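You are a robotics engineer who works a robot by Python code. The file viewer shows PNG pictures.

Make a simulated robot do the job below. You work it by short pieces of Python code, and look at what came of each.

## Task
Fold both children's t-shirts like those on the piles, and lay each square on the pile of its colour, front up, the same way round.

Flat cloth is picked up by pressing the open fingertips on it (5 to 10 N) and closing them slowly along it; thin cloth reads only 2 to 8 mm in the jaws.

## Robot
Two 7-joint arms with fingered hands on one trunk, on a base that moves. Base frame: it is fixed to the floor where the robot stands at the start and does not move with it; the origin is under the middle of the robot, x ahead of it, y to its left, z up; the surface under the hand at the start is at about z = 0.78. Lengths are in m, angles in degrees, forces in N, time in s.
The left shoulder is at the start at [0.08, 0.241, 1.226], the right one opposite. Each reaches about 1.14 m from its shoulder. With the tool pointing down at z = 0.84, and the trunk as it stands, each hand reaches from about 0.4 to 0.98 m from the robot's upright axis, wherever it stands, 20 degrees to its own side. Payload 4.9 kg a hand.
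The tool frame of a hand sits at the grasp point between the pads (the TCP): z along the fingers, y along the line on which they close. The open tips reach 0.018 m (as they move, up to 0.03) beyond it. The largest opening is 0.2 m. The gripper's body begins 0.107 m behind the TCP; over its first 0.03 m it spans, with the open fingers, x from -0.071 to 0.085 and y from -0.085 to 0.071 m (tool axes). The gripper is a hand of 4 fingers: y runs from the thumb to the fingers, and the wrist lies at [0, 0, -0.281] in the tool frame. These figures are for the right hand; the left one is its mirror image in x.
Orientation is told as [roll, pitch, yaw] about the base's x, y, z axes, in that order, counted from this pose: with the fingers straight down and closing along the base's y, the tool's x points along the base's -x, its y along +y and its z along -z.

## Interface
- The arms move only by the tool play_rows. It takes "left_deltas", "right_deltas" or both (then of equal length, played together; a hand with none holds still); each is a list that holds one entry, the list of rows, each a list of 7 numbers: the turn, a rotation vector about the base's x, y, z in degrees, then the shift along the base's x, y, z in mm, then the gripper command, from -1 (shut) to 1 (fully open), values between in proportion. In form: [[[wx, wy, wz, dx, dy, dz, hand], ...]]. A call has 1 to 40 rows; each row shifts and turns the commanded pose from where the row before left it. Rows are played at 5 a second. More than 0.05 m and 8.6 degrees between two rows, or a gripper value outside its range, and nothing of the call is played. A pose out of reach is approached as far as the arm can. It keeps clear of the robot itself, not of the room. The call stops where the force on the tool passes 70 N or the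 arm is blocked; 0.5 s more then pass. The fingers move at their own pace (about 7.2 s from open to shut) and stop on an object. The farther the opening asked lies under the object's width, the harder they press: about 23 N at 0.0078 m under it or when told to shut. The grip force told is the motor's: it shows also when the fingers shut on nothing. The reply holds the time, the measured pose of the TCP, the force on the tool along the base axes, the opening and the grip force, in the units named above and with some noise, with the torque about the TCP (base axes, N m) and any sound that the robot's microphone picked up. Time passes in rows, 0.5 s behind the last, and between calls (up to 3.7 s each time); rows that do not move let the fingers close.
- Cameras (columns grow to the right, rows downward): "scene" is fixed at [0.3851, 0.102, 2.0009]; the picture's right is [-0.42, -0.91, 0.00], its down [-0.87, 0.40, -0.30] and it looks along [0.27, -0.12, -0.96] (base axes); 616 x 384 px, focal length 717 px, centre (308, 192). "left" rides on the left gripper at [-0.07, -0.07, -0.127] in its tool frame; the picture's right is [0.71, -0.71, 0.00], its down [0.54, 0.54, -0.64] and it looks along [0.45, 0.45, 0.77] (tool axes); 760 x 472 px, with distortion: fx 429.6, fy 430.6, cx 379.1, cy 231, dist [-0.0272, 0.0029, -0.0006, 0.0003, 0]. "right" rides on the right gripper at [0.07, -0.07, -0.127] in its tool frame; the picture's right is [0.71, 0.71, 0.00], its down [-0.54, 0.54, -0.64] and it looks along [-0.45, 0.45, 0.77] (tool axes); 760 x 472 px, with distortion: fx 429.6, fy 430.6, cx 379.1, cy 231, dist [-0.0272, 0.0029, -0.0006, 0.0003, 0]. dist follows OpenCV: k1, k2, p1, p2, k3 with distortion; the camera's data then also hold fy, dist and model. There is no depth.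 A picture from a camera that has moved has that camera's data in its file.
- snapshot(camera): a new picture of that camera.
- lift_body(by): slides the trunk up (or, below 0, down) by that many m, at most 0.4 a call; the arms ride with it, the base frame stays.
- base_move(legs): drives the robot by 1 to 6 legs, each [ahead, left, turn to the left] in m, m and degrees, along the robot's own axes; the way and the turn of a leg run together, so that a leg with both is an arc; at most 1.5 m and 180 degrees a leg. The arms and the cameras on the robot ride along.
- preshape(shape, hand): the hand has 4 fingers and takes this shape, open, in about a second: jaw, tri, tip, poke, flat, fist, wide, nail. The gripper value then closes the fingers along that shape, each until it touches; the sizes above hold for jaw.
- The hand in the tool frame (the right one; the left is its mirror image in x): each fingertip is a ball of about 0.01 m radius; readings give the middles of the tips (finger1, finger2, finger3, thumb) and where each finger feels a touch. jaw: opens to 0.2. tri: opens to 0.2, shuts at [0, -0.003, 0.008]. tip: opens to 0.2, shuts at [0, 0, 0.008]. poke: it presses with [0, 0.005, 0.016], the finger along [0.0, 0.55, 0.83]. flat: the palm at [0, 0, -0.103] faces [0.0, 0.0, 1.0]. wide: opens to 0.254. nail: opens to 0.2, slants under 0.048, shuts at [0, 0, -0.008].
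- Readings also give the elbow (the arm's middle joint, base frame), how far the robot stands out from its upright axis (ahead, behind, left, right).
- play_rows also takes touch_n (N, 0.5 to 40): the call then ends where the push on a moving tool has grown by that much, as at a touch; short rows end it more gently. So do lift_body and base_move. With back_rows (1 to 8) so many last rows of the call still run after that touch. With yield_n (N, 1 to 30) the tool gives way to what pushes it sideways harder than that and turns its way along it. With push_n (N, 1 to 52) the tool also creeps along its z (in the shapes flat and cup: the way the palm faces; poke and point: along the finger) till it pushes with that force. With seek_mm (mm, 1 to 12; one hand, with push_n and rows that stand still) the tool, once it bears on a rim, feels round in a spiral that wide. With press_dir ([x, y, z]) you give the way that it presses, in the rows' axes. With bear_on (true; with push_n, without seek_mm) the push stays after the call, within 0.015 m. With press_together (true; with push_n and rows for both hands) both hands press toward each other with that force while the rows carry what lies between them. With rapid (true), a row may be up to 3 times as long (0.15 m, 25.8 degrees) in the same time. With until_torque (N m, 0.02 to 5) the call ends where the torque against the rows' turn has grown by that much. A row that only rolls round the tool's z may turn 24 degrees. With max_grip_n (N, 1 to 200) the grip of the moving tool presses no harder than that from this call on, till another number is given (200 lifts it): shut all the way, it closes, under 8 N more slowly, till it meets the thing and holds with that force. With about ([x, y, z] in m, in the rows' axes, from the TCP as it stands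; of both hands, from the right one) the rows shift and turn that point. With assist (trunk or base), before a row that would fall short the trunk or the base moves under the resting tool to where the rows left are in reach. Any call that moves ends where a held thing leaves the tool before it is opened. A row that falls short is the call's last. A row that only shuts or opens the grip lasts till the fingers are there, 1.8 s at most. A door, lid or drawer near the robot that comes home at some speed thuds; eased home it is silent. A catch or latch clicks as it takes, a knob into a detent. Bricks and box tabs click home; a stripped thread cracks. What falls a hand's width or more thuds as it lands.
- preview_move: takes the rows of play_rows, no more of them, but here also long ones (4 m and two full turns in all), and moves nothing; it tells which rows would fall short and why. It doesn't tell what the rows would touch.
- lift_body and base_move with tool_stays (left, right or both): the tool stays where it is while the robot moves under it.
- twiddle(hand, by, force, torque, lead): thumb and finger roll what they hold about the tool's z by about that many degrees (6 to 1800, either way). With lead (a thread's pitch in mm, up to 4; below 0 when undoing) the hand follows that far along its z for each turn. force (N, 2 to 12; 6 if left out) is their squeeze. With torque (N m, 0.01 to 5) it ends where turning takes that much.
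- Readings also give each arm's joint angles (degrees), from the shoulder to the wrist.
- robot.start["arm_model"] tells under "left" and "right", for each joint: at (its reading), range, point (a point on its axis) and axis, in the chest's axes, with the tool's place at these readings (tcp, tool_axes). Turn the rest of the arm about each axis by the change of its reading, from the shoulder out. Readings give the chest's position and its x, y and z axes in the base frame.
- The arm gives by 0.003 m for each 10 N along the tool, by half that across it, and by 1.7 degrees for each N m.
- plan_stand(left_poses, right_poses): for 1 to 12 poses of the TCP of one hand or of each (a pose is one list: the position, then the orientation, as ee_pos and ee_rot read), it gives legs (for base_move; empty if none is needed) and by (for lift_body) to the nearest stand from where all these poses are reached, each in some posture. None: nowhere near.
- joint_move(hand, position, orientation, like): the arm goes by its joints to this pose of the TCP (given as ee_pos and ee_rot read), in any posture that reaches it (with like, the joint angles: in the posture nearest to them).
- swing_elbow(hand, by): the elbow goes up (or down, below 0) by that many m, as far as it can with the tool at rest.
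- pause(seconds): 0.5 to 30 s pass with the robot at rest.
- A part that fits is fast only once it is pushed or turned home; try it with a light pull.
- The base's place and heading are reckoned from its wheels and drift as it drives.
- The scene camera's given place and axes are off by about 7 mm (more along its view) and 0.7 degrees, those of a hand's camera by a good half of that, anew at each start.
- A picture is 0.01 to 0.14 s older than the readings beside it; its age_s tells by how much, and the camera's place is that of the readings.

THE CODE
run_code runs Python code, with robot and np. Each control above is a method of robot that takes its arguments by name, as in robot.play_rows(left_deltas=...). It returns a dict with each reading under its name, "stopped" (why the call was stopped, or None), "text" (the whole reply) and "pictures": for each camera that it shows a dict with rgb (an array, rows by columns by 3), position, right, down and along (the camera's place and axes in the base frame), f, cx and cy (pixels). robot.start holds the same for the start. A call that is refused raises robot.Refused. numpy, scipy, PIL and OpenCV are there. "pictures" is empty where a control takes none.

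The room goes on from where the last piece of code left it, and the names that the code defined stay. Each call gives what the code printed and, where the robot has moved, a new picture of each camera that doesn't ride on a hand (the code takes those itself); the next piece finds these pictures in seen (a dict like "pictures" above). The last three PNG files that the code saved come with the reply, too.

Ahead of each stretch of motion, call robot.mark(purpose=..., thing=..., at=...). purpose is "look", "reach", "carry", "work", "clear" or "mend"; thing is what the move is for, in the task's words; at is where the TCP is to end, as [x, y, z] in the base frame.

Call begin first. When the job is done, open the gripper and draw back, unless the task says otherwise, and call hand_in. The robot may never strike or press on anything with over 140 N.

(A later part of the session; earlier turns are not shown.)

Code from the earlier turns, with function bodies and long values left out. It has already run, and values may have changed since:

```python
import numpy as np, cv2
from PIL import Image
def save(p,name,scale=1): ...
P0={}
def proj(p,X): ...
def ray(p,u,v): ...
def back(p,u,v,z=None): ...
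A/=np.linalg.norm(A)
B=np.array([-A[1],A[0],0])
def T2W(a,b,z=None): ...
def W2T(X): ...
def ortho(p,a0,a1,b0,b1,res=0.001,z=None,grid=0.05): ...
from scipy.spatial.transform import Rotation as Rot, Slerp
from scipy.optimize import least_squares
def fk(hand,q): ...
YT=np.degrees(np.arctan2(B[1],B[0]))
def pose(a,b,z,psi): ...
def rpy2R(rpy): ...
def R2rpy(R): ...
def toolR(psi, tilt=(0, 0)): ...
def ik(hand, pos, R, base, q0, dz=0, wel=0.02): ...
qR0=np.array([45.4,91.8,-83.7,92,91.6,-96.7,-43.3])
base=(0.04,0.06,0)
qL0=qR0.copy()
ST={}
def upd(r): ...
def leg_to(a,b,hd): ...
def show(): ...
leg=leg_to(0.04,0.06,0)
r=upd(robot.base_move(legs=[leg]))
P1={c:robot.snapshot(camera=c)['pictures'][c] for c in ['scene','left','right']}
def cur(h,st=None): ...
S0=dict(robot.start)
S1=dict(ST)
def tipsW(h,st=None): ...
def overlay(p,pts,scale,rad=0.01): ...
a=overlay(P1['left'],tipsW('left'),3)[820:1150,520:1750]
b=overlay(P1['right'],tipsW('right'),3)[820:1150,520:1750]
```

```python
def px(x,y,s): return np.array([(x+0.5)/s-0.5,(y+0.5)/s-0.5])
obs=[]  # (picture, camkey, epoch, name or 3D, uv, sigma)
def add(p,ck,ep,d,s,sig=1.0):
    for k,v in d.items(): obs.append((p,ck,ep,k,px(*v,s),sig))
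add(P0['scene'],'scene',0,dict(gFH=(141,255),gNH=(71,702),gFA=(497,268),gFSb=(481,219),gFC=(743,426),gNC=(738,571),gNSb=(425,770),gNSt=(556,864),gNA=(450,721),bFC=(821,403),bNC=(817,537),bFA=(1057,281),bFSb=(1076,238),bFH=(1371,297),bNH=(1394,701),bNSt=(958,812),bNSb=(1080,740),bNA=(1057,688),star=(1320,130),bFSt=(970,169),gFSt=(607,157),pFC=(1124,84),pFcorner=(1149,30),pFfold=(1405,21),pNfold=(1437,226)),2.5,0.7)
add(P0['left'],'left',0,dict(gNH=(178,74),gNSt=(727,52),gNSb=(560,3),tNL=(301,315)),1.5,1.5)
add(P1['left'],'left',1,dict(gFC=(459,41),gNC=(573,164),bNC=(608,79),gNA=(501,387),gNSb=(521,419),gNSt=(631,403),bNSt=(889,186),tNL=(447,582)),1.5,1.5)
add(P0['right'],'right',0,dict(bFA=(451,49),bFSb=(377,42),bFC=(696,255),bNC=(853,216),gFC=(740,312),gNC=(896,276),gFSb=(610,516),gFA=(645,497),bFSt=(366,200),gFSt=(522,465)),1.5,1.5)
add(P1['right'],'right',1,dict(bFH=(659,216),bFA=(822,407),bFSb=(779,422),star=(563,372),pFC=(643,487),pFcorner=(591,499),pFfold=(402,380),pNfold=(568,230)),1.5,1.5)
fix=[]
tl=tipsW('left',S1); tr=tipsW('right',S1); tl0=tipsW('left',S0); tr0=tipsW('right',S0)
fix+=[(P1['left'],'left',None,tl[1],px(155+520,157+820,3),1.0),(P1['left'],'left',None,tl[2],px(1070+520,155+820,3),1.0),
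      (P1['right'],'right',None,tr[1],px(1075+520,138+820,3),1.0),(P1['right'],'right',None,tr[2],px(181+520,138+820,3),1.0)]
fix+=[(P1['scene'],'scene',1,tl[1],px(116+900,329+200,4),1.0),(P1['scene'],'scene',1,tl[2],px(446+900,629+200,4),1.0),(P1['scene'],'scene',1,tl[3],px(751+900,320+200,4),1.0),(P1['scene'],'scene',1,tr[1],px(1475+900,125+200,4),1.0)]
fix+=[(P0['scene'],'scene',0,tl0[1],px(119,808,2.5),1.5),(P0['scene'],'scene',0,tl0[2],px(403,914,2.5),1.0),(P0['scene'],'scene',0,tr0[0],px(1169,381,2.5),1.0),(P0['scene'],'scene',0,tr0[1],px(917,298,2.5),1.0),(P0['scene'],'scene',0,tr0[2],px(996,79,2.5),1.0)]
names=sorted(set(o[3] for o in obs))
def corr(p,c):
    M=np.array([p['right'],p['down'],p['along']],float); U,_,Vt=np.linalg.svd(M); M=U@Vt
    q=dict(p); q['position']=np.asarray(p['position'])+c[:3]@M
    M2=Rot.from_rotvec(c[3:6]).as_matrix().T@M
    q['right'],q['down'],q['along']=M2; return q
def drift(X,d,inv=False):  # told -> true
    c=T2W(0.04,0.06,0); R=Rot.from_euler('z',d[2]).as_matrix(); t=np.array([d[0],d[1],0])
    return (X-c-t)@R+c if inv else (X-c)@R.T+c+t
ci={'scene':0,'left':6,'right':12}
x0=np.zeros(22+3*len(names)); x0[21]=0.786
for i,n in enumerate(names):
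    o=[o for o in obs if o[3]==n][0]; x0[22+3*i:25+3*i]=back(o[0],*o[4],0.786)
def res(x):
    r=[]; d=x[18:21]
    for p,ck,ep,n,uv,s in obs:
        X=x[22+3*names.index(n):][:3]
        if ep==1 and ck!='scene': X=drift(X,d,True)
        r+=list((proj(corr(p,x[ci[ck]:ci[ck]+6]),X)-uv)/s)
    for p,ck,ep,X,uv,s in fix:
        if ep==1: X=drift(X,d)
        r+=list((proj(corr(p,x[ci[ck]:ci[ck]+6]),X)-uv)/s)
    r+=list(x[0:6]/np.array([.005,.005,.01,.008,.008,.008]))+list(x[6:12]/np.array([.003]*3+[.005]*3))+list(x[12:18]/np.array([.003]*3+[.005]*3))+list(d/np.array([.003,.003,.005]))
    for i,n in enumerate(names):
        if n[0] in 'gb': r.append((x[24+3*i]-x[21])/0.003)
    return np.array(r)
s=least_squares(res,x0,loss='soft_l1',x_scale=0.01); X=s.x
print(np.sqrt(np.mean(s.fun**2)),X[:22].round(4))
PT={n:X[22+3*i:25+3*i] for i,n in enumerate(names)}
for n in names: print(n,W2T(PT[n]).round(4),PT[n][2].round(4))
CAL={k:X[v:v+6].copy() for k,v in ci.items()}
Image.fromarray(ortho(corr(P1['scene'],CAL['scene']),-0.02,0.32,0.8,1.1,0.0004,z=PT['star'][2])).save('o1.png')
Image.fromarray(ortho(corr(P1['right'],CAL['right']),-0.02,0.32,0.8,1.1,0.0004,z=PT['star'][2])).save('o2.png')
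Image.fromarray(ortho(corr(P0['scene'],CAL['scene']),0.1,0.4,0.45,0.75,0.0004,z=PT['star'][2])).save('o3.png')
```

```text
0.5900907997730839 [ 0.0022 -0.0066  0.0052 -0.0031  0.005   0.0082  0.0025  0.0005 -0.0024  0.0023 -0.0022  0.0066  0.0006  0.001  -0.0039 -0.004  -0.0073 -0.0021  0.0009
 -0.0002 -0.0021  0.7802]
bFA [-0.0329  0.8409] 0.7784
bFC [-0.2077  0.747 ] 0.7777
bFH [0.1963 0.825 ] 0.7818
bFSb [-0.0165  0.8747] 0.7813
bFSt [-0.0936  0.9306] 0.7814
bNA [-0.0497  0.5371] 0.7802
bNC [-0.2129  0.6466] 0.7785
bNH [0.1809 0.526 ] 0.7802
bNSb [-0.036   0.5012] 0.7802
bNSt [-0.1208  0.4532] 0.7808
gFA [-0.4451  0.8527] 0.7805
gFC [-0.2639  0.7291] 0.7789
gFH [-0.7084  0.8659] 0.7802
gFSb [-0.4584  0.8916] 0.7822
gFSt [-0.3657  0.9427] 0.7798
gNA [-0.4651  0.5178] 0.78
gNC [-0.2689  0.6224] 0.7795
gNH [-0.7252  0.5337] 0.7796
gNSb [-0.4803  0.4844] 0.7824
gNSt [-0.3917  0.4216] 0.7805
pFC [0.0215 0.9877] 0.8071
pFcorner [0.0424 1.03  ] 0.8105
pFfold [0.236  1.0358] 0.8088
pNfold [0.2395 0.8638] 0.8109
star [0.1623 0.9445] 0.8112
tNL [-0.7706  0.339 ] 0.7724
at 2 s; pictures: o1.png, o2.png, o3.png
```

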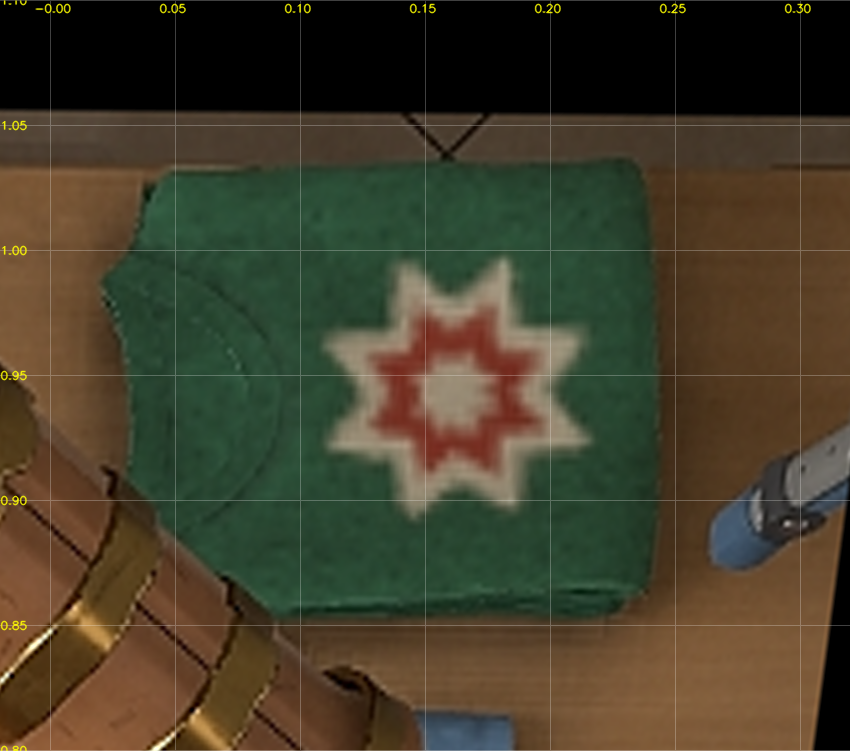

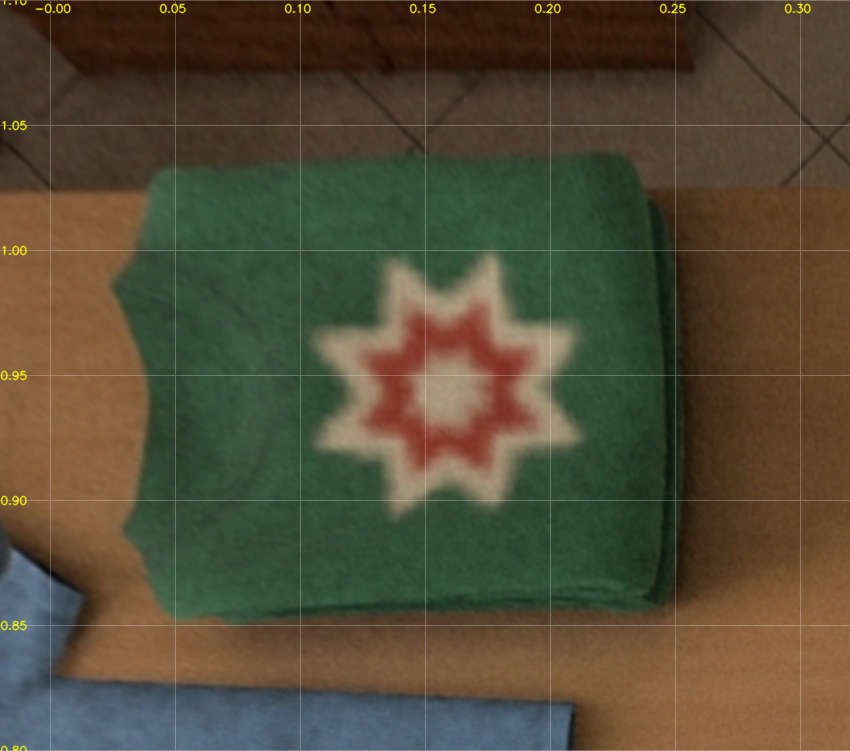

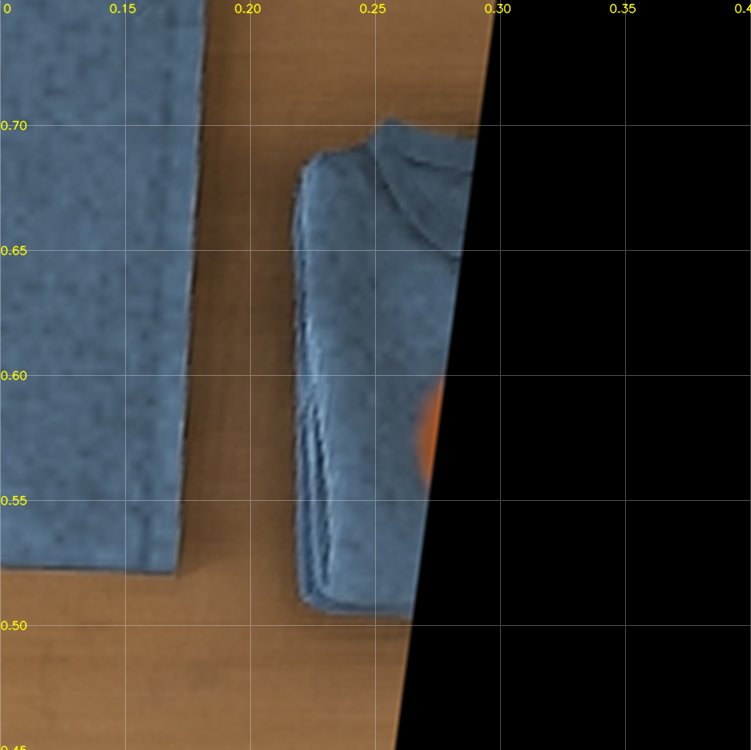

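```python
class Shirt:
    def __init__(s,c,h):
        s.o=np.array(c); d=np.array(h)-s.o; s.L=np.linalg.norm(d); s.u=d/s.L
        s.n=np.array([-s.u[1],s.u[0]]); 
        if s.n[1]<0: s.n=-s.n     # n points away from the robot
    def P(s,ss,t): return s.o+ss*s.u+t*s.n
    def st(s,p): return np.array([(np.asarray(p)-s.o)@s.u,(np.asarray(p)-s.o)@s.n])
T={n:W2T(PT[n]) for n in PT}
BL=Shirt((T['bFC']+T['bNC'])/2,(T['bFH']+T['bNH'])/2); GR=Shirt((T['gFC']+T['gNC'])/2,(T['gFH']+T['gNH'])/2)
for n in T:
    if n[0]=='b': print(n,BL.st(T[n]).round(4))
    if n[0]=='g': print(n,GR.st(T[n]).round(4))
mid=(T['bFSt']+T['bFSb'])/2; e=T['bFSb']-T['bFSt']; e/=np.linalg.norm(e); nrm=np.array([-e[1],e[0]])
gL=mid-0.018*nrm-0.008*e; print(gL,BL.st(gL),np.degrees(np.arctan2(e[1],e[0])))
tgt=T2W(gL[0]-0.03,gL[1]-0.02,0.93)
q,e_,el=ik('left',tgt,toolR(144),(0.0374,0.0563,0.69),qL0); print(q,e_,el)
robot.mark(purpose="reach",thing="blue t-shirt, far sleeve",at=[float(v) for v in T2W(*gL,0.80)])
try:
    r=upd(robot.joint_move(hand='left',position=[float(v) for v in tgt],orientation=[0,0,float(YT+144)],like=[float(v) for v in q])); print(r['text']); show()
except robot.Refused as ex: print('refused',ex)
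```

```text
bFA [0.1695 0.1533]
bFC [-0.0001  0.0503]
bFH [0.3992 0.1497]
bFSb [0.184 0.188]
bFSt [0.104  0.2397]
bNA [ 0.1688 -0.1509]
bNC [ 0.0001 -0.0503]
bNH [ 0.3997 -0.1497]
bNSb [ 0.1844 -0.186 ]
bNSt [ 0.1023 -0.2384]
gFA [0.1879 0.1672]
gFC [0.0004 0.0534]
gFH [0.4515 0.1663]
gFSb [0.2032 0.2053]
gFSt [0.1133 0.2613]
gNA [ 0.19   -0.1683]
gNC [-0.0004 -0.0534]
gNH [ 0.4506 -0.1663]
gNSb [ 0.2034 -0.2025]
gNSt [ 0.1116 -0.2605]
[-0.0721  0.8928] [0.1276 0.2031] -35.89857110161372
[ 24.8983  87.9101 -88.4584  71.993   87.0046 -91.1232 -79.6535] 5.160499096930695e-06 [-0.3724  0.558   1.2048]
time_s: 10.3
left_ee_pos: [0.8359, -0.2715, 0.93]
left_ee_rot: [0.1, -0.2, 119.2]
left_ft_force: [-2.5, 0.3, -0.8]
left_ft_torque: [-0.03, -0.56, -0.15]
left_gripper_width: 0.1999
left_grasp_force: 0.1
left_shape: jaw
left_fingertips: [[-0.1106, -0.0005, 0.0079], [-0.0007, 0.1098, 0.0086], [0.1102, -0.0002, 0.0082], [0.0002, -0.1099, 0.0084]]
left_joint angles: [26.8, 85.1, -85.2, 73.5, 84.0, -93.0, -80.4]
left_elbow: [0.656, 0.109, 1.19]
right_ee_pos: [0.5954, -0.6066, 1.0123]
right_ee_rot: [0.1, -0.1, -24.0]
right_ft_force: [1.9, 1.6, -1.0]
right_ft_torque: [-0.37, 0.38, 0.07]
right_gripper_width: 0.1999
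right_grasp_force: 0.0
right_shape: jaw
right_fingertips: [[0.1087, -0.0001, 0.0078], [0.0002, 0.1086, 0.0088], [-0.109, -0.0001, 0.0073], [-0.0005, -0.1105, 0.0078]]
right_joint angles: [46.8, 91.7, -83.2, 93.5, 91.7, -96.5, -43.2]
right_elbow: [0.197, -0.72, 1.243]
trunk travel left (down, up): [-0.243, 0.597]
robot x, y, heading: [0.0354, -0.0578, -24.0]
stands out: [0.92, 0.3, 0.48, 0.62]
chest position: [0.0408, -0.0657, 1.2304]
chest axes: [[0.9133, -0.4073, -0.0051], [0.4073, 0.9133, 0.004], [0.003, -0.0057, 1.0]]
left T [-0.1025  0.8729] z 0.93 rpy [0.1, -0.2, 119.2] psi 143.9 w 0.1999 gf 0.1 F [-2.5, 0.3, -0.8] q [26.8, 85.1, -85.2, 73.5, 84.0, -93.0, -80.4]
right T [0.3025 0.7943] z 1.0123 rpy [0.1, -0.1, -24.0] psi 0.7 w 0.1999 gf 0.0 F [1.9, 1.6, -1.0] q [46.8, 91.7, -83.2, 93.5, 91.7, -96.5, -43.2]
base [0.0377 0.0563] 0.69 t 10.3 stopped None
at 10 s; pictures: scene
```

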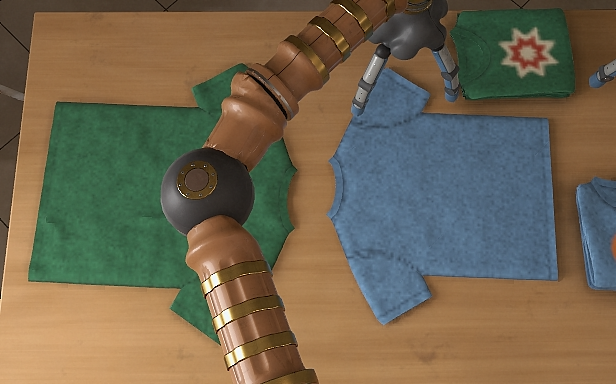

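```python
def snap(c):
    p=robot.snapshot(camera=c)['pictures'][c]; return corr(p,CAL[c])
def G(w): return float(np.clip(w/0.1-1,-1,1))
def ease(n): 
    t=np.arange(1,n+1)/n; return 0.5*t+0.5*(t*t*(3-2*t))
def seg(p0,R0_,p1,R1,n,w,smooth=True):
    ts=ease(n) if smooth else np.arange(1,n+1)/n
    rv=Rot.from_matrix(R1@R0_.T).as_rotvec()
    ws=np.broadcast_to(w,(n,))
    return [(p0+(p1-p0)*t,Rot.from_rotvec(rv*t).as_matrix()@R0_,ww) for t,ww in zip(ts,ws)]
def rows(h,path,start=None):
    p,R=cur(h) if start is None else start; out=[]
    for q,Q,w in path:
        out.append([float(v) for v in np.r_[np.degrees(Rot.from_matrix(Q@R.T).as_rotvec()),(q-p)*1000,G(w)]]); p,R=q,Q
    return out
def play(L=None,Rr=None,preview=False,**kw):
    a={}
    if L is not None: a['left_deltas']=[rows('left',L)]
    if Rr is not None: a['right_deltas']=[rows('right',Rr)]
    if preview:
        r=robot.preview_move(**a); print(r['text']); return r
    r=upd(robot.play_rows(**a,**kw)); show(); return r
PL=snap('left'); save(PL,'l.png',1.5)
gR=BL.P(0.3992-0.018,0.1497-0.018); print(gR)
robot.mark(purpose="reach",thing="blue t-shirt, far sleeve and hem corner",at=[float(v) for v in T2W(*gR,0.80)])
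n=14
L=seg(*cur('left'),T2W(gL[0]-0.015,gL[1]-0.01,0.90),toolR(144),n,0.045)
Rr=seg(*cur('right'),T2W(0.25,0.80,0.95),toolR(87),n,0.045)
r=play(L,Rr)
print(ST['left_fingertips'],ST['right_fingertips'])
PR=snap('right'); save(PR,'r.png',1.5); PR2=PR
Image.fromarray(ortho(PR,0.1,0.45,0.45,0.78,0.0004,z=0.808)).save('o3.png')
```

```text
[0.1774 0.808 ]
left T [-0.0862  0.8826] z 0.8999 rpy [-0.2, 0.0, 119.2] psi 143.9 w 0.0448 gf 0.1 F [-2.7, 1.6, -0.7] q [24.4, 83.5, -86.5, 70.6, 82.4, -90.7, -80.8]
right T [0.2495 0.7993] z 0.9499 rpy [-0.2, -0.3, 62.4] psi 87.1 w 0.0456 gf 0.1 F [2.9, -0.2, 0.8] q [42.2, 88.2, -87.5, 93.2, 88.0, -92.2, -125.5]
base [0.0377 0.0563] 0.69 t 14.1 stopped None
[[-0.0325, 0.0003, 0.0074], [-0.0001, 0.0322, 0.0078], [0.0326, 0.0, 0.0069], [-0.0003, -0.0324, 0.008]] [[0.0319, 0.0001, 0.0086], [-0.0005, 0.0318, 0.0083], [-0.0318, 0.0002, 0.0078], [0.0005, -0.0319, 0.0082]]
at 14 s; pictures: scene, l.png, r.png, o3.png
```

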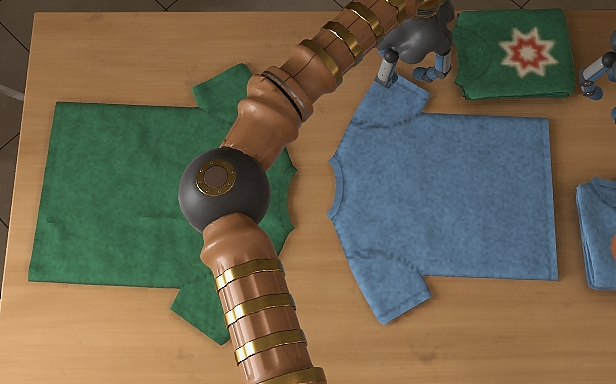

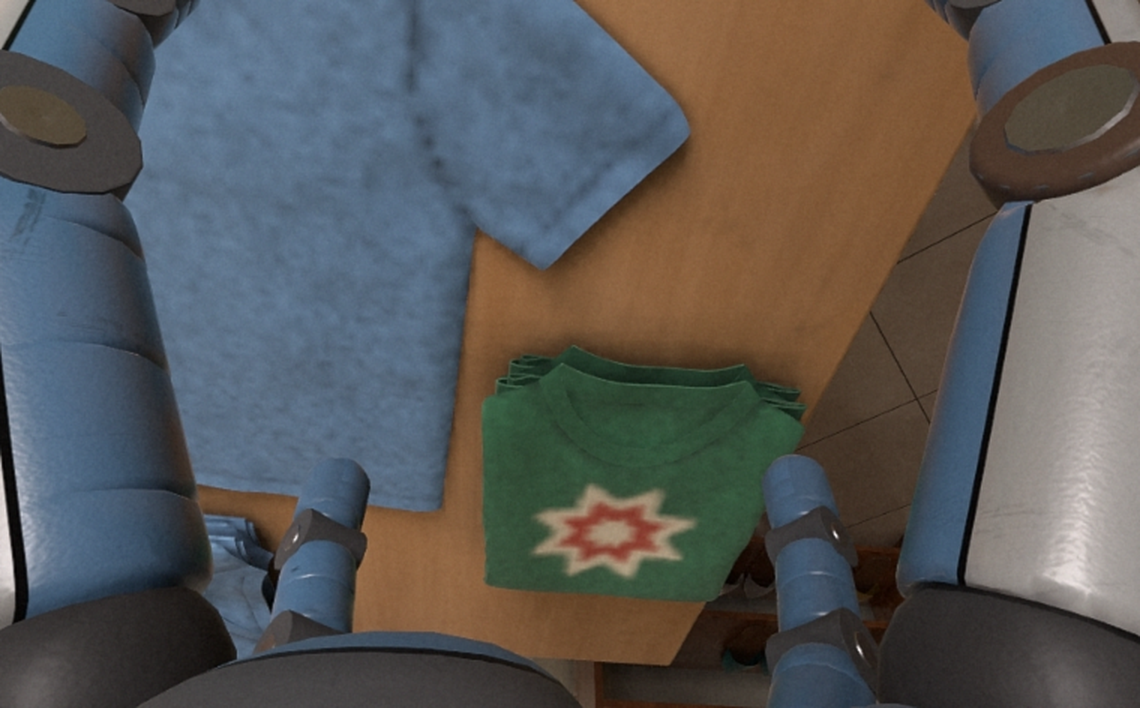

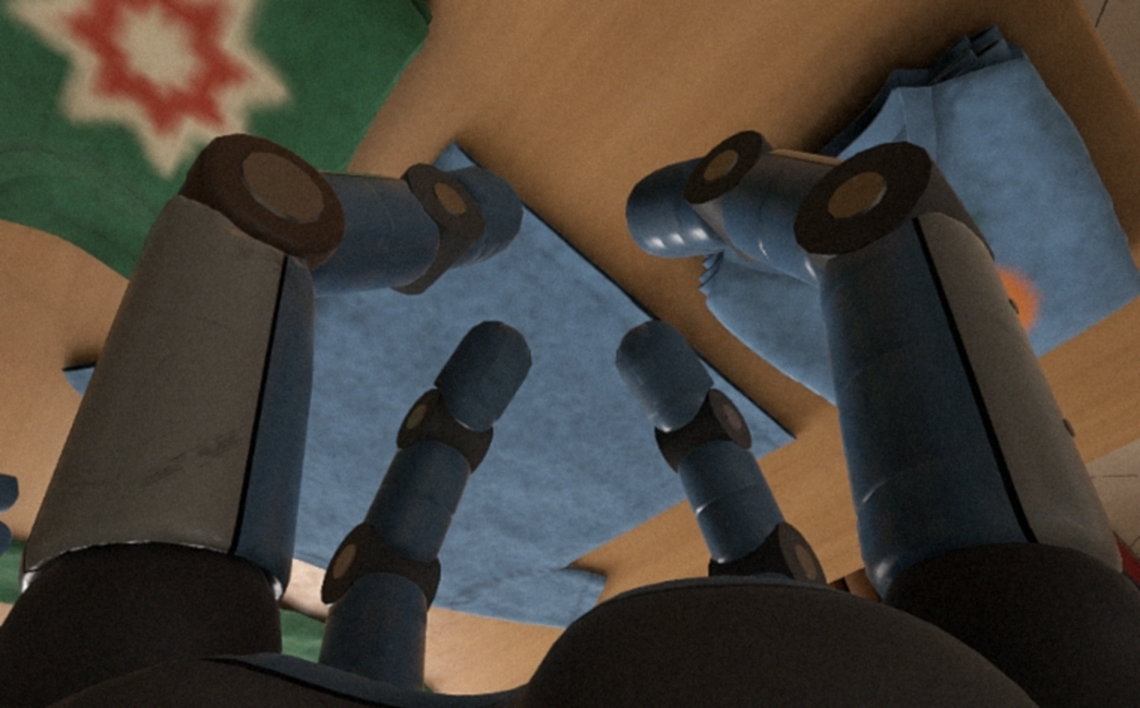

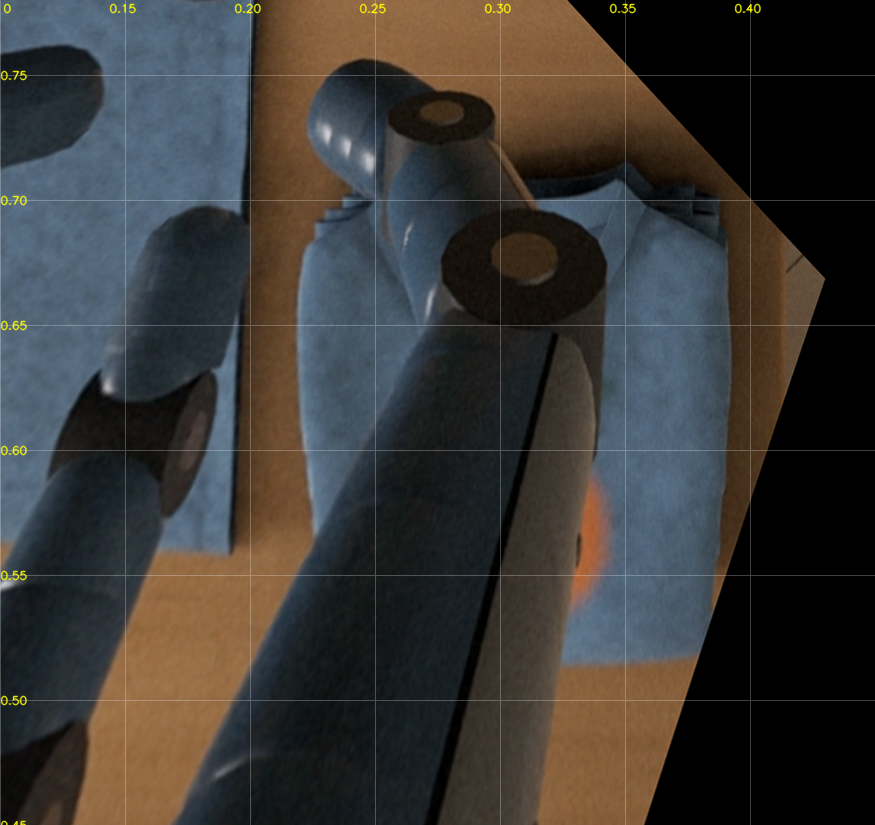

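```python
p,R=cur('right')
def tool_plane(pic,u,v,axis,val):
    d=R.T@ray(pic,*px(u,v,1.5)); o=R.T@(pic['position']-p); t=(val-o[axis])/d[axis]; return (o+t*d).round(4)
# discs on the sides of the near fingers (facing the camera)
for val in [0.010,0.013]:
    print('thumb?',[tool_plane(PR,u,v,0,val) for u,v in [(450,196),(282,187)]])
    print('f1?',[tool_plane(PR,u,v,1,-val) for u,v in [(720,166),(858,194)]])
print(proj(PR,tipsW('right'))*1.5)
Image.fromarray(ortho(PL,-0.2,0.3,0.7,1.08,0.0004,z=0.780)).save('o1.png')
Image.fromarray(PL['rgb']).crop((300,200,560,330)).resize((260*6,130*6),Image.LANCZOS).save('crop.png')
```

```text
thumb? [array([ 0.01  , -0.045 , -0.0094]), array([ 0.01  , -0.071 , -0.0425])]
f1? [array([ 0.0534, -0.01  , -0.0079]), array([ 0.0707, -0.01  , -0.0444])]
thumb? [array([ 0.013 , -0.0462, -0.0153]), array([ 0.013 , -0.0709, -0.0468])]
f1? [array([ 0.0543, -0.013 , -0.014 ]), array([ 0.0708, -0.013 , -0.0487])]
[[661.8726 222.7768]
 [646.1888 362.5422]
 [492.5466 362.8295]
 [478.6544 221.959 ]]
at 14 s; pictures: o1.png, crop.png
```

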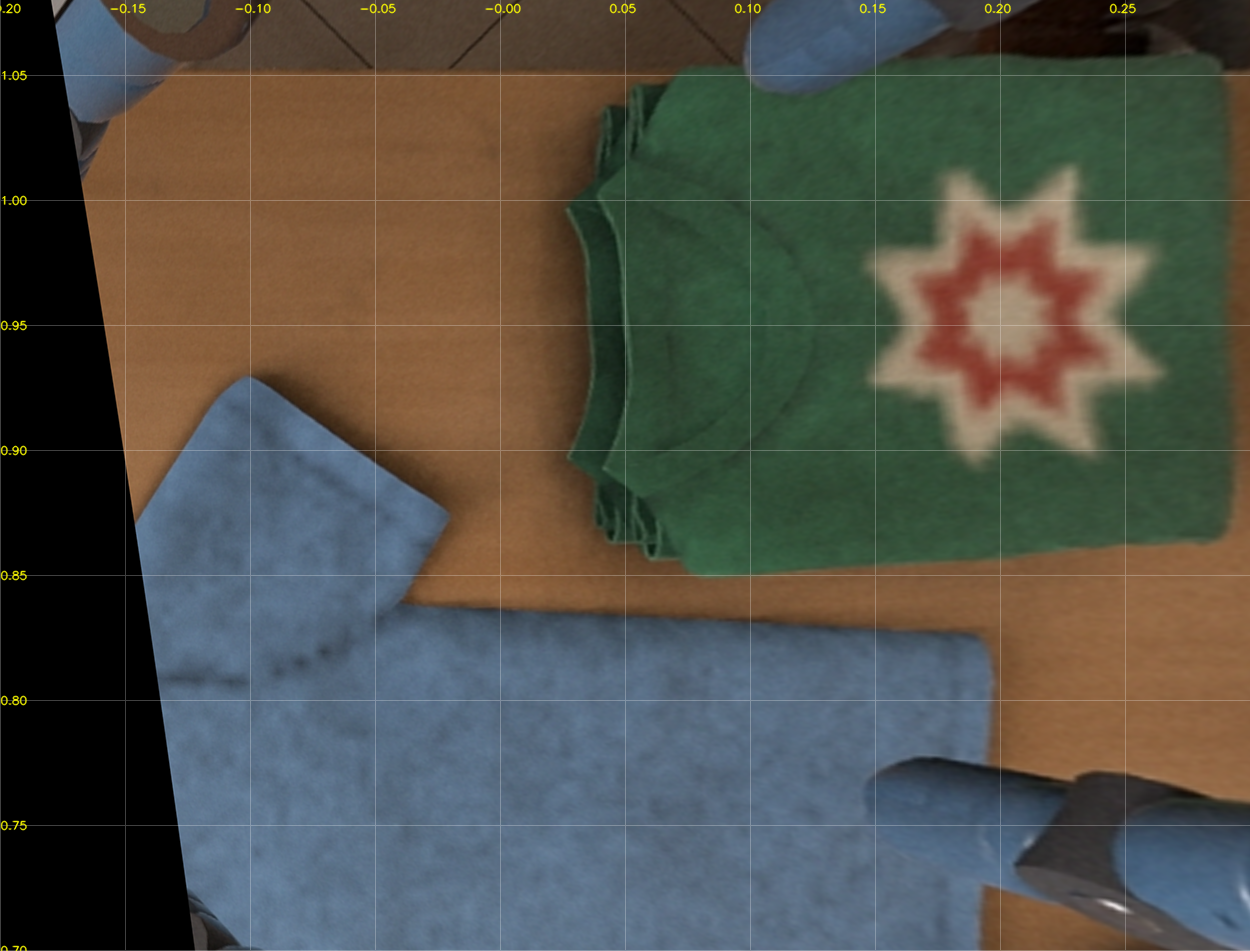

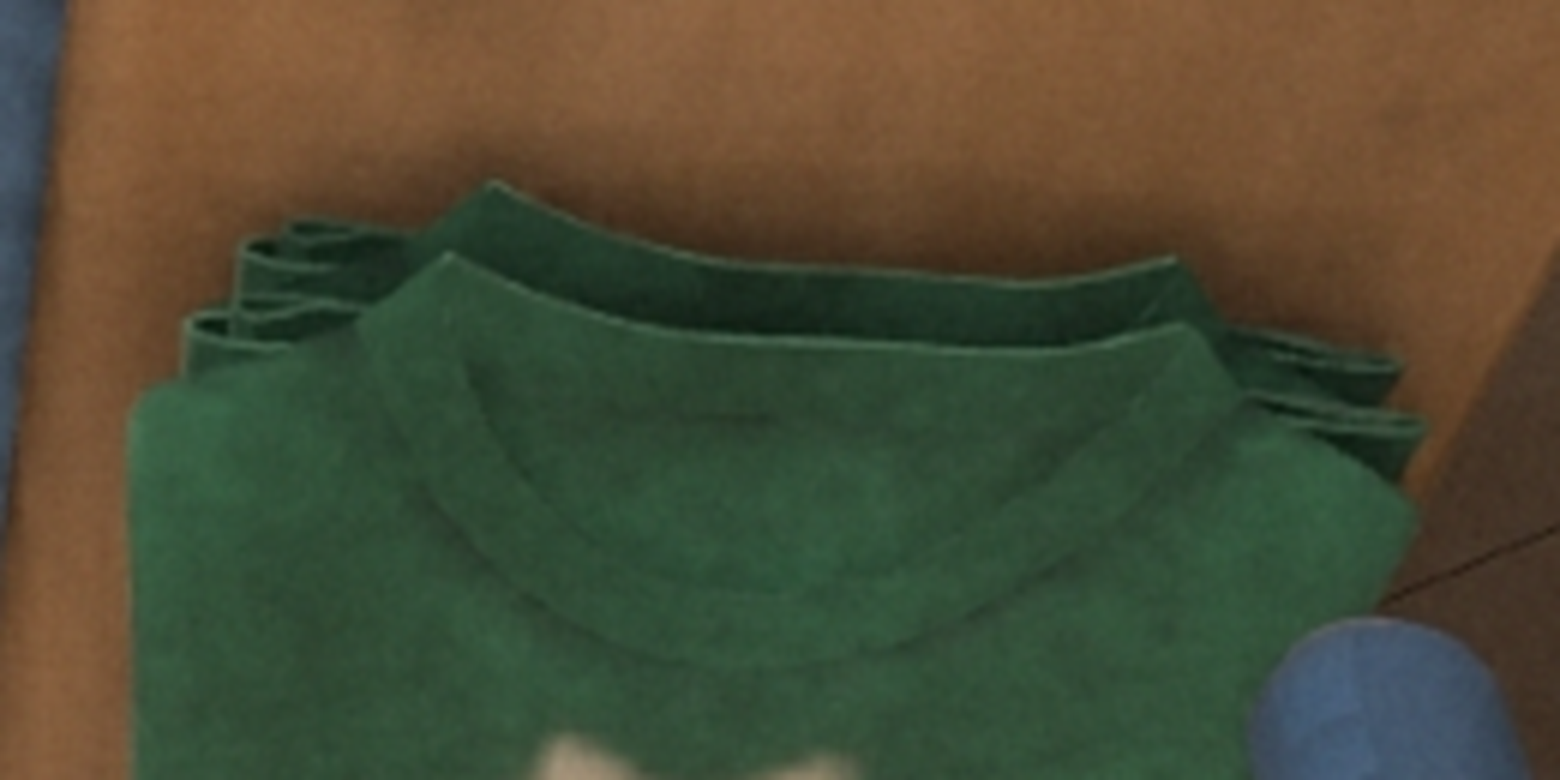

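```python
gL=mid-0.013*nrm-0.006*e+np.array([-0.002,-0.001]); gR=BL.P(0.3992-0.018,0.1497-0.018)
print(gL,BL.st(gL),gR)
def bez(h,ctrl,p1,R1,n,w,start=None):
    p0,R0_=cur(h) if start is None else start
    P=np.array([p0]+list(ctrl)+[p1]); from math import comb
    k=len(P)-1; rv=Rot.from_matrix(R1@R0_.T).as_rotvec(); ws=np.broadcast_to(w,(n,)); out=[]
    for t,ww in zip(ease(n),ws):
        q=sum(comb(k,i)*t**i*(1-t)**(k-i)*P[i] for i in range(k+1))
        tr=min(1,t/0.85)
        out.append((q,Rot.from_rotvec(rv*tr).as_matrix()@R0_,ww))
    return out
n=11
L=bez('left',[T2W(*gL,0.86)],T2W(*gL,0.806),toolR(144),n,0.045)
Rr=bez('right',[T2W(*gR,0.90),T2W(*gR,0.86)],T2W(*gR,0.806),toolR(42),n,0.045)
r=play(L,Rr)
def still(n,w): return [[0,0,0,0,0,0,G(w)]]*n
r=upd(robot.play_rows(left_deltas=[still(6,0.045)],right_deltas=[still(6,0.045)],push_n=6)); print(r['text']); show()
PL=snap('left'); PR=snap('right'); save(PL,'l.png',1.5); save(PR,'r.png',1.5)
```

```text
[-0.0695  0.8947] [0.13   0.2051] [0.1774 0.808 ]
left T [-0.0695  0.8946] z 0.8057 rpy [0.2, 0.2, 119.7] psi 144.4 w 0.0448 gf 0.1 F [-5.3, 2.0, 1.5] q [20.3, 77.6, -89.4, 62.9, 78.8, -84.3, -83.3]
right T [0.1765 0.8078] z 0.8054 rpy [0.2, 0.3, 17.3] psi 42.0 w 0.0456 gf 0.1 F [2.8, 1.8, -0.4] q [33.6, 77.3, -93.5, 86.0, 77.5, -86.0, -78.1]
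base [0.0377 0.0563] 0.69 t 16.7 stopped None
time_s: 18.4
left_ee_pos: [0.8418, -0.31, 0.8005]
left_ee_rot: [0.2, 0.1, 119.7]
left_ft_force: [-3.2, 1.7, 6.3]
left_mean force: [-3.2, 1.42, 2.88]
left_ft_torque: [-0.27, -0.56, -0.12]
left_gripper_width: 0.0448
left_grasp_force: 0.1
left_shape: jaw
left_fingertips: [[-0.0325, 0.0003, 0.0074], [-0.0001, 0.0322, 0.0078], [0.0326, 0.0, 0.0069], [-0.0003, -0.0324, 0.008]]
left_joint angles: [20.0, 77.1, -89.5, 62.2, 78.5, -84.1, -83.6]
left_elbow: [0.64, 0.057, 1.127]
right_ee_pos: [0.6597, -0.4976, 0.7996]
right_ee_rot: [0.4, 0.1, 17.3]
right_ft_force: [1.8, 1.0, 6.3]
right_mean force: [2.38, 1.33, 2.81]
right_ft_torque: [-0.12, 0.4, 0.06]
right_gripper_width: 0.0456
right_grasp_force: 0.0
right_shape: jaw
right_fingertips: [[0.0319, 0.0001, 0.0086], [0.0, 0.0315, 0.0079], [-0.0318, 0.0002, 0.0078], [0.0005, -0.0319, 0.0082]]
right_joint angles: [33.7, 76.7, -93.6, 85.6, 77.1, -85.5, -78.5]
right_elbow: [0.279, -0.657, 1.12]
left joints allow a turn about the tool's z of: [80.0, -260.0]
right joints allow a turn about the tool's z of: [270.0, -90.0]
trunk travel left (down, up): [-0.243, 0.597]
robot x, y, heading: [0.0354, -0.0578, -24.0]
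stands out: [0.91, 0.3, 0.43, 0.53]
chest position: [0.0399, -0.0649, 1.2312]
chest axes: [[0.9133, -0.4072, -0.0041], [0.4073, 0.9133, 0.0037], [0.0022, -0.005, 1.0]]
left T [-0.07    0.8943] z 0.8005 rpy [0.2, 0.1, 119.7] psi 144.4 w 0.0448 gf 0.1 F [-3.2, 1.7, 6.3] q [20.0, 77.1, -89.5, 62.2, 78.5, -84.1, -83.6]
right T [0.1766 0.8072] z 0.7996 rpy [0.4, 0.1, 17.3] psi 42.0 w 0.0456 gf 0.0 F [1.8, 1.0, 6.3] q [33.7, 76.7, -93.6, 85.6, 77.1, -85.5, -78.5]
base [0.0377 0.0563] 0.69 t 18.4 stopped None
at 19 s; pictures: scene, l.png, r.png
```

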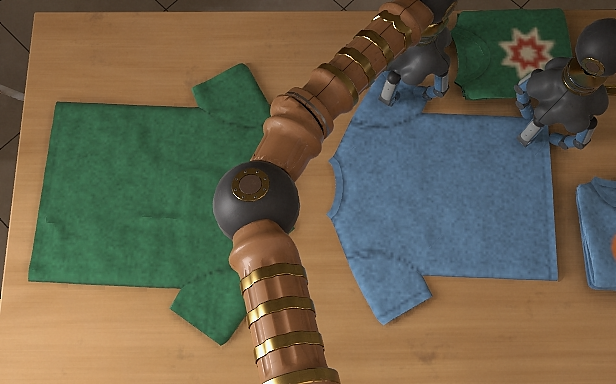

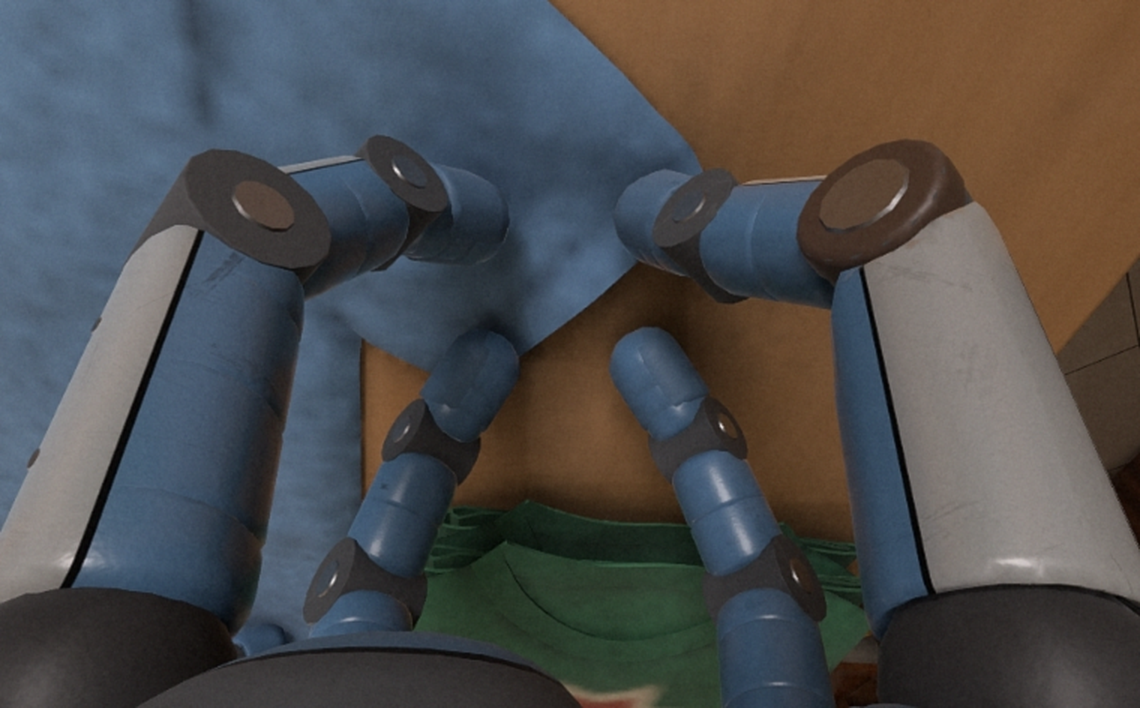

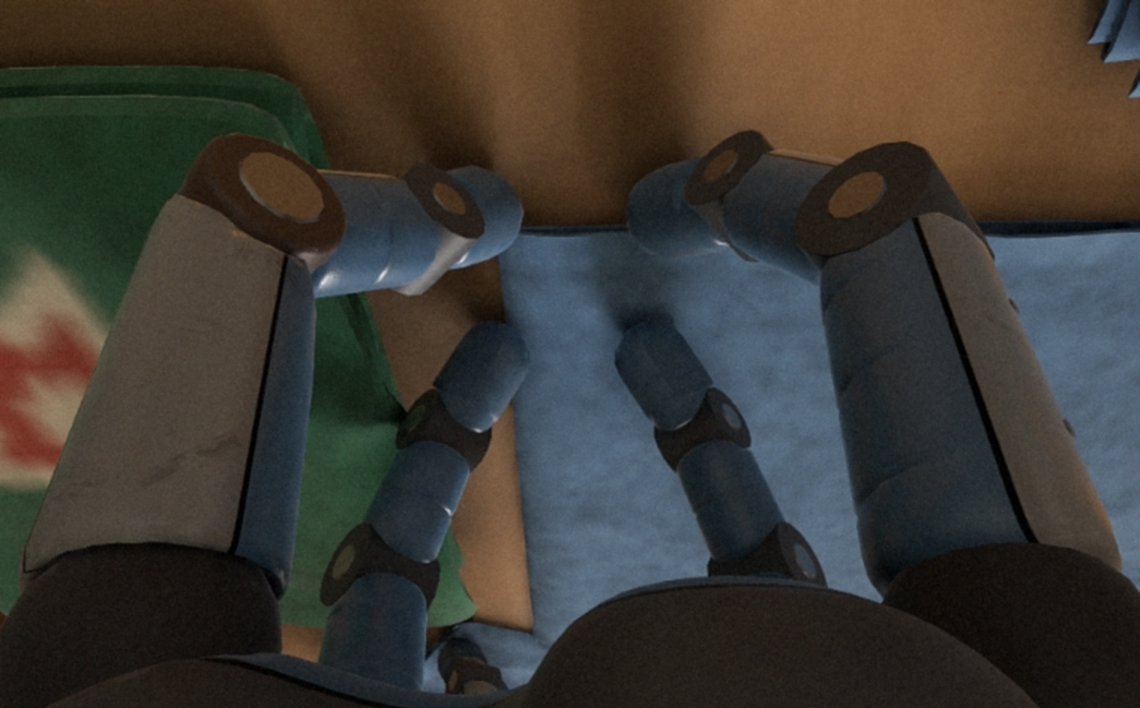

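```python
def V3(v2): return v2[0]*A+v2[1]*B
def pinch_rows(inward,comp,w0=0.045,n=10):
    ws=list(np.linspace(w0,0.0125,n+1)[1:]); out=[]
    d=V3(np.asarray(inward)/np.linalg.norm(inward))*comp*1000
    for w in ws: out.append([0,0,0,float(d[0]/(n+3)),float(d[1]/(n+3)),0,G(w)])
    for i in range(3): out.append([0,0,0,float(d[0]/(n+3)),float(d[1]/(n+3)),0,-1])
    out+= [[0,0,0,0,0,0,-1]]*2
    return out
robot.mark(purpose="work",thing="blue t-shirt, pinch far sleeve and hem corner",at=[float(v) for v in T2W(*(gL-0.016*nrm),0.80)])
r=upd(robot.play_rows(left_deltas=[pinch_rows(-nrm,0.016)],right_deltas=[pinch_rows(-BL.u-BL.n,0.016)],push_n=6)); print(r['text']); show()
PL=snap('left'); PR=snap('right'); save(PL,'l.png',1.5); save(PR,'r.png',1.5)
```

```text
time_s: 22.4
left_ee_pos: [0.8343, -0.2963, 0.7949]
left_ee_rot: [0.1, 0.3, 119.7]
left_ft_force: [-0.6, -1.6, 5.8]
left_mean force: [-0.48, -0.96, 6.21]
left_ft_torque: [0.08, -0.31, -0.04]
left_gripper_width: 0.028
left_grasp_force: 22.3
left_shape: jaw
left_fingertips: [[-0.0065, -0.0016, -0.0015], [-0.0008, 0.0111, 0.0007], [0.0071, 0.0008, 0.0], [-0.0004, -0.0135, 0.0024]]
left_joint angles: [22.7, 76.4, -89.8, 66.3, 77.4, -84.0, -82.1]
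left_elbow: [0.642, 0.077, 1.12]
right_ee_pos: [0.6553, -0.4837, 0.7952]
right_ee_rot: [0.1, 0.3, 17.2]
right_ft_force: [0.9, -1.1, 6.9]
right_mean force: [0.96, -1.17, 6.41]
right_ft_torque: [-0.09, -0.01, -0.07]
right_gripper_width: 0.0235
right_grasp_force: 23.5
right_shape: jaw
right_fingertips: [[0.0092, -0.0032, 0.0018], [0.0014, 0.0098, 0.0025], [-0.01, -0.0025, 0.0019], [-0.0007, -0.0126, 0.0023]]
right_joint angles: [33.3, 76.2, -93.9, 87.2, 76.2, -85.8, -76.4]
right_elbow: [0.281, -0.654, 1.116]
left joints allow a turn about the tool's z of: [90.0, -260.0]
right joints allow a turn about the tool's z of: [260.0, -90.0]
trunk travel left (down, up): [-0.243, 0.597]
robot x, y, heading: [0.0354, -0.0578, -24.0]
stands out: [0.9, 0.3, 0.45, 0.53]
chest position: [0.04, -0.065, 1.2311]
chest axes: [[0.9133, -0.4073, -0.0042], [0.4074, 0.9133, 0.0038], [0.0023, -0.0051, 1.0]]
left T [-0.0793  0.8818] z 0.7949 rpy [0.1, 0.3, 119.7] psi 144.4 w 0.028 gf 22.3 F [-0.6, -1.6, 5.8] q [22.7, 76.4, -89.8, 66.3, 77.4, -84.0, -82.1]
right T [0.1658 0.7974] z 0.7952 rpy [0.1, 0.3, 17.2] psi 41.9 w 0.0235 gf 23.5 F [0.9, -1.1, 6.9] q [33.3, 76.2, -93.9, 87.2, 76.2, -85.8, -76.4]
base [0.0377 0.0563] 0.69 t 22.4 stopped None
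at 22 s; pictures: scene, l.png, r.png
```

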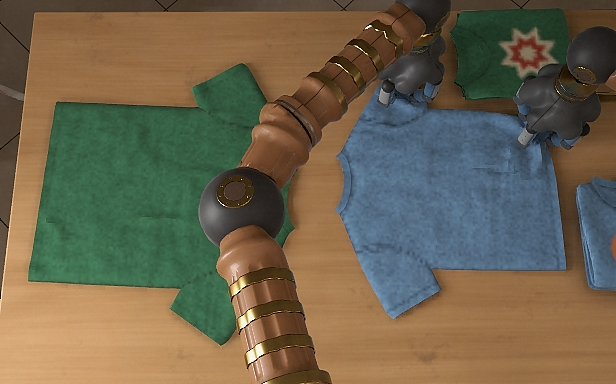

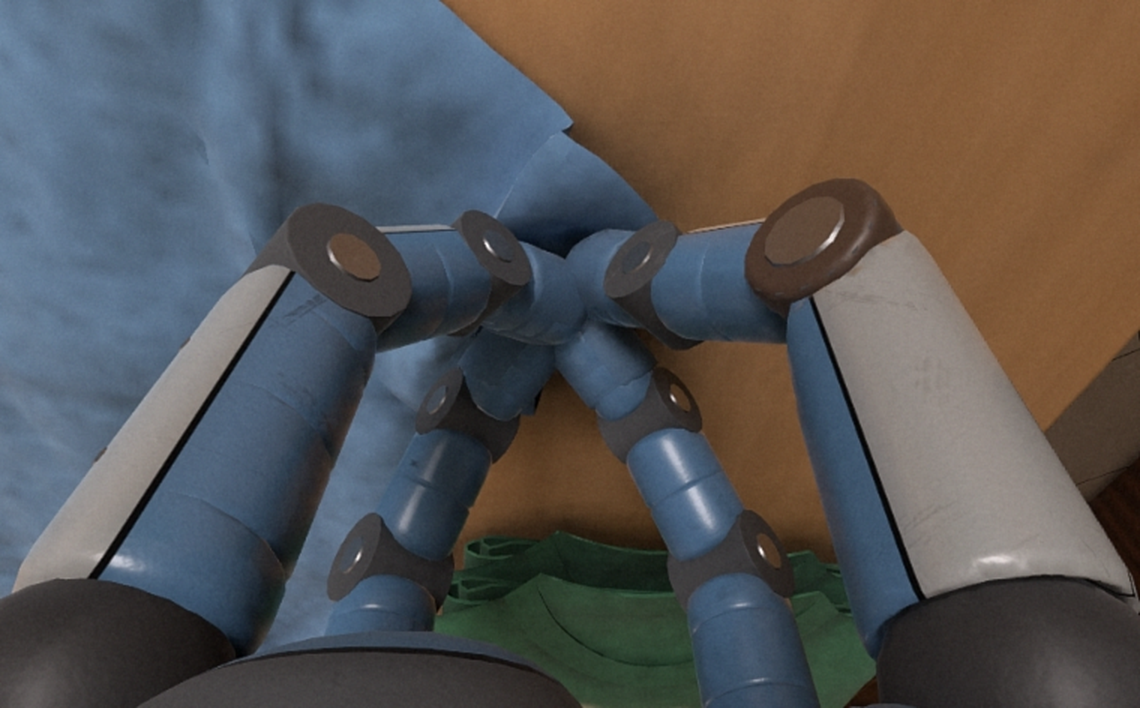

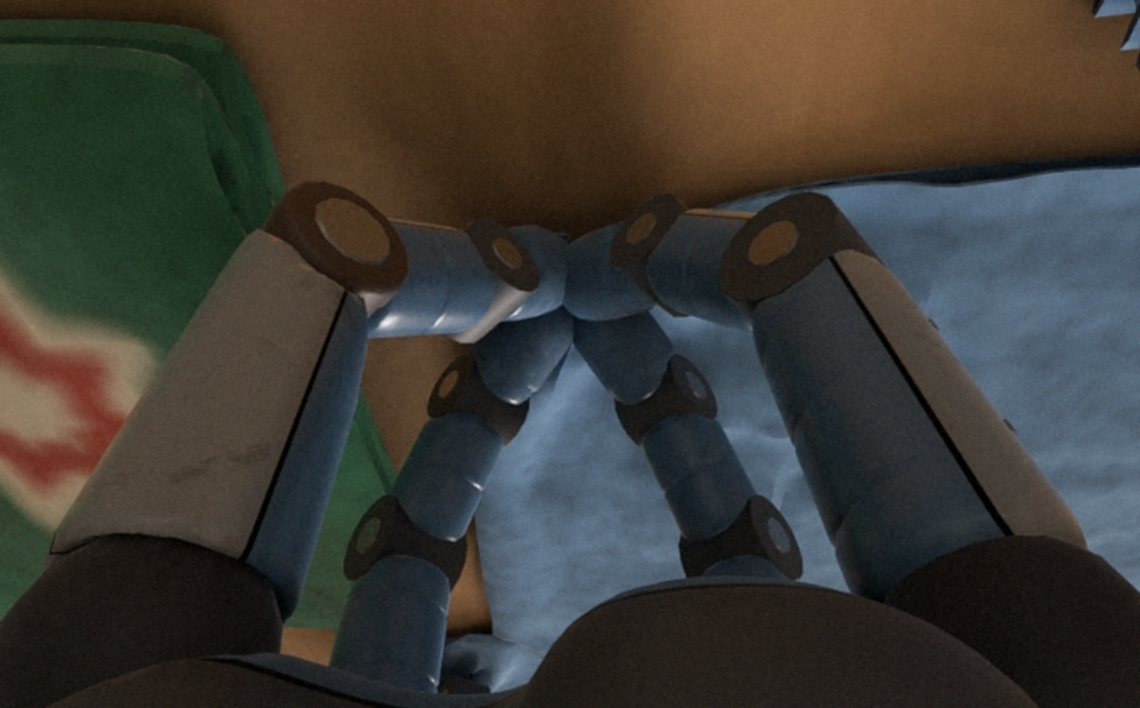

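```python
PS=snap('scene')
def osave(p,name,a0,a1,b0,b1,res=0.0005,z=0.784,marks=()):
    im=ortho(p,a0,a1,b0,b1,res,z)
    for m in marks:
        m=np.asarray(m)
        if m.ndim==1: cv2.circle(im,(int((m[0]-a0)/res),int((b1-m[1])/res)),4,(255,0,0),1,cv2.LINE_AA)
        else: cv2.polylines(im,[np.round(np.c_[(m[:,0]-a0)/res,(b1-m[:,1])/res]).astype(np.int32)],False,(255,80,80),1,cv2.LINE_AA)
    Image.fromarray(im).save(name)
outl=lambda c:np.array([T[c+k] for k in ['FC','FSt','FSb','FA','FH','NH','NA','NSb','NSt','NC','FC']])
osave(PS,'o1.png',-0.28,0.32,0.42,1.0,marks=[outl('b')])
Image.fromarray(PL['rgb']).crop((250,60,520,330)).resize((270*4,270*4),Image.LANCZOS).save('c1.png')
Image.fromarray(np.clip(PR['rgb']*1.6,0,255).astype(np.uint8)).crop((250,60,520,330)).resize((270*4,270*4),Image.LANCZOS).save('c2.png')
print([k for k in r.keys()])
```

```text
['stopped', 'text', 'time_s', 'left_ee_pos', 'left_ee_rot', 'left_ft_force', 'left_mean force', 'left_ft_torque', 'left_gripper_width', 'left_grasp_force', 'left_shape', 'left_fingertips', 'left_joint angles', 'left_elbow', 'right_ee_pos', 'right_ee_rot', 'right_ft_force', 'right_mean force', 'right_ft_torque', 'right_gripper_width', 'right_grasp_force', 'right_shape', 'right_fingertips', 'right_joint angles', 'right_elbow', "left joints allow a turn about the tool's z of", "right joints allow a turn about the tool's z of", 'trunk travel left (down, up)', 'robot x, y, heading', 'stands out', 'chest position', 'chest axes', 'pictures']
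at 22 s; pictures: o1.png, c1.png, c2.png
```

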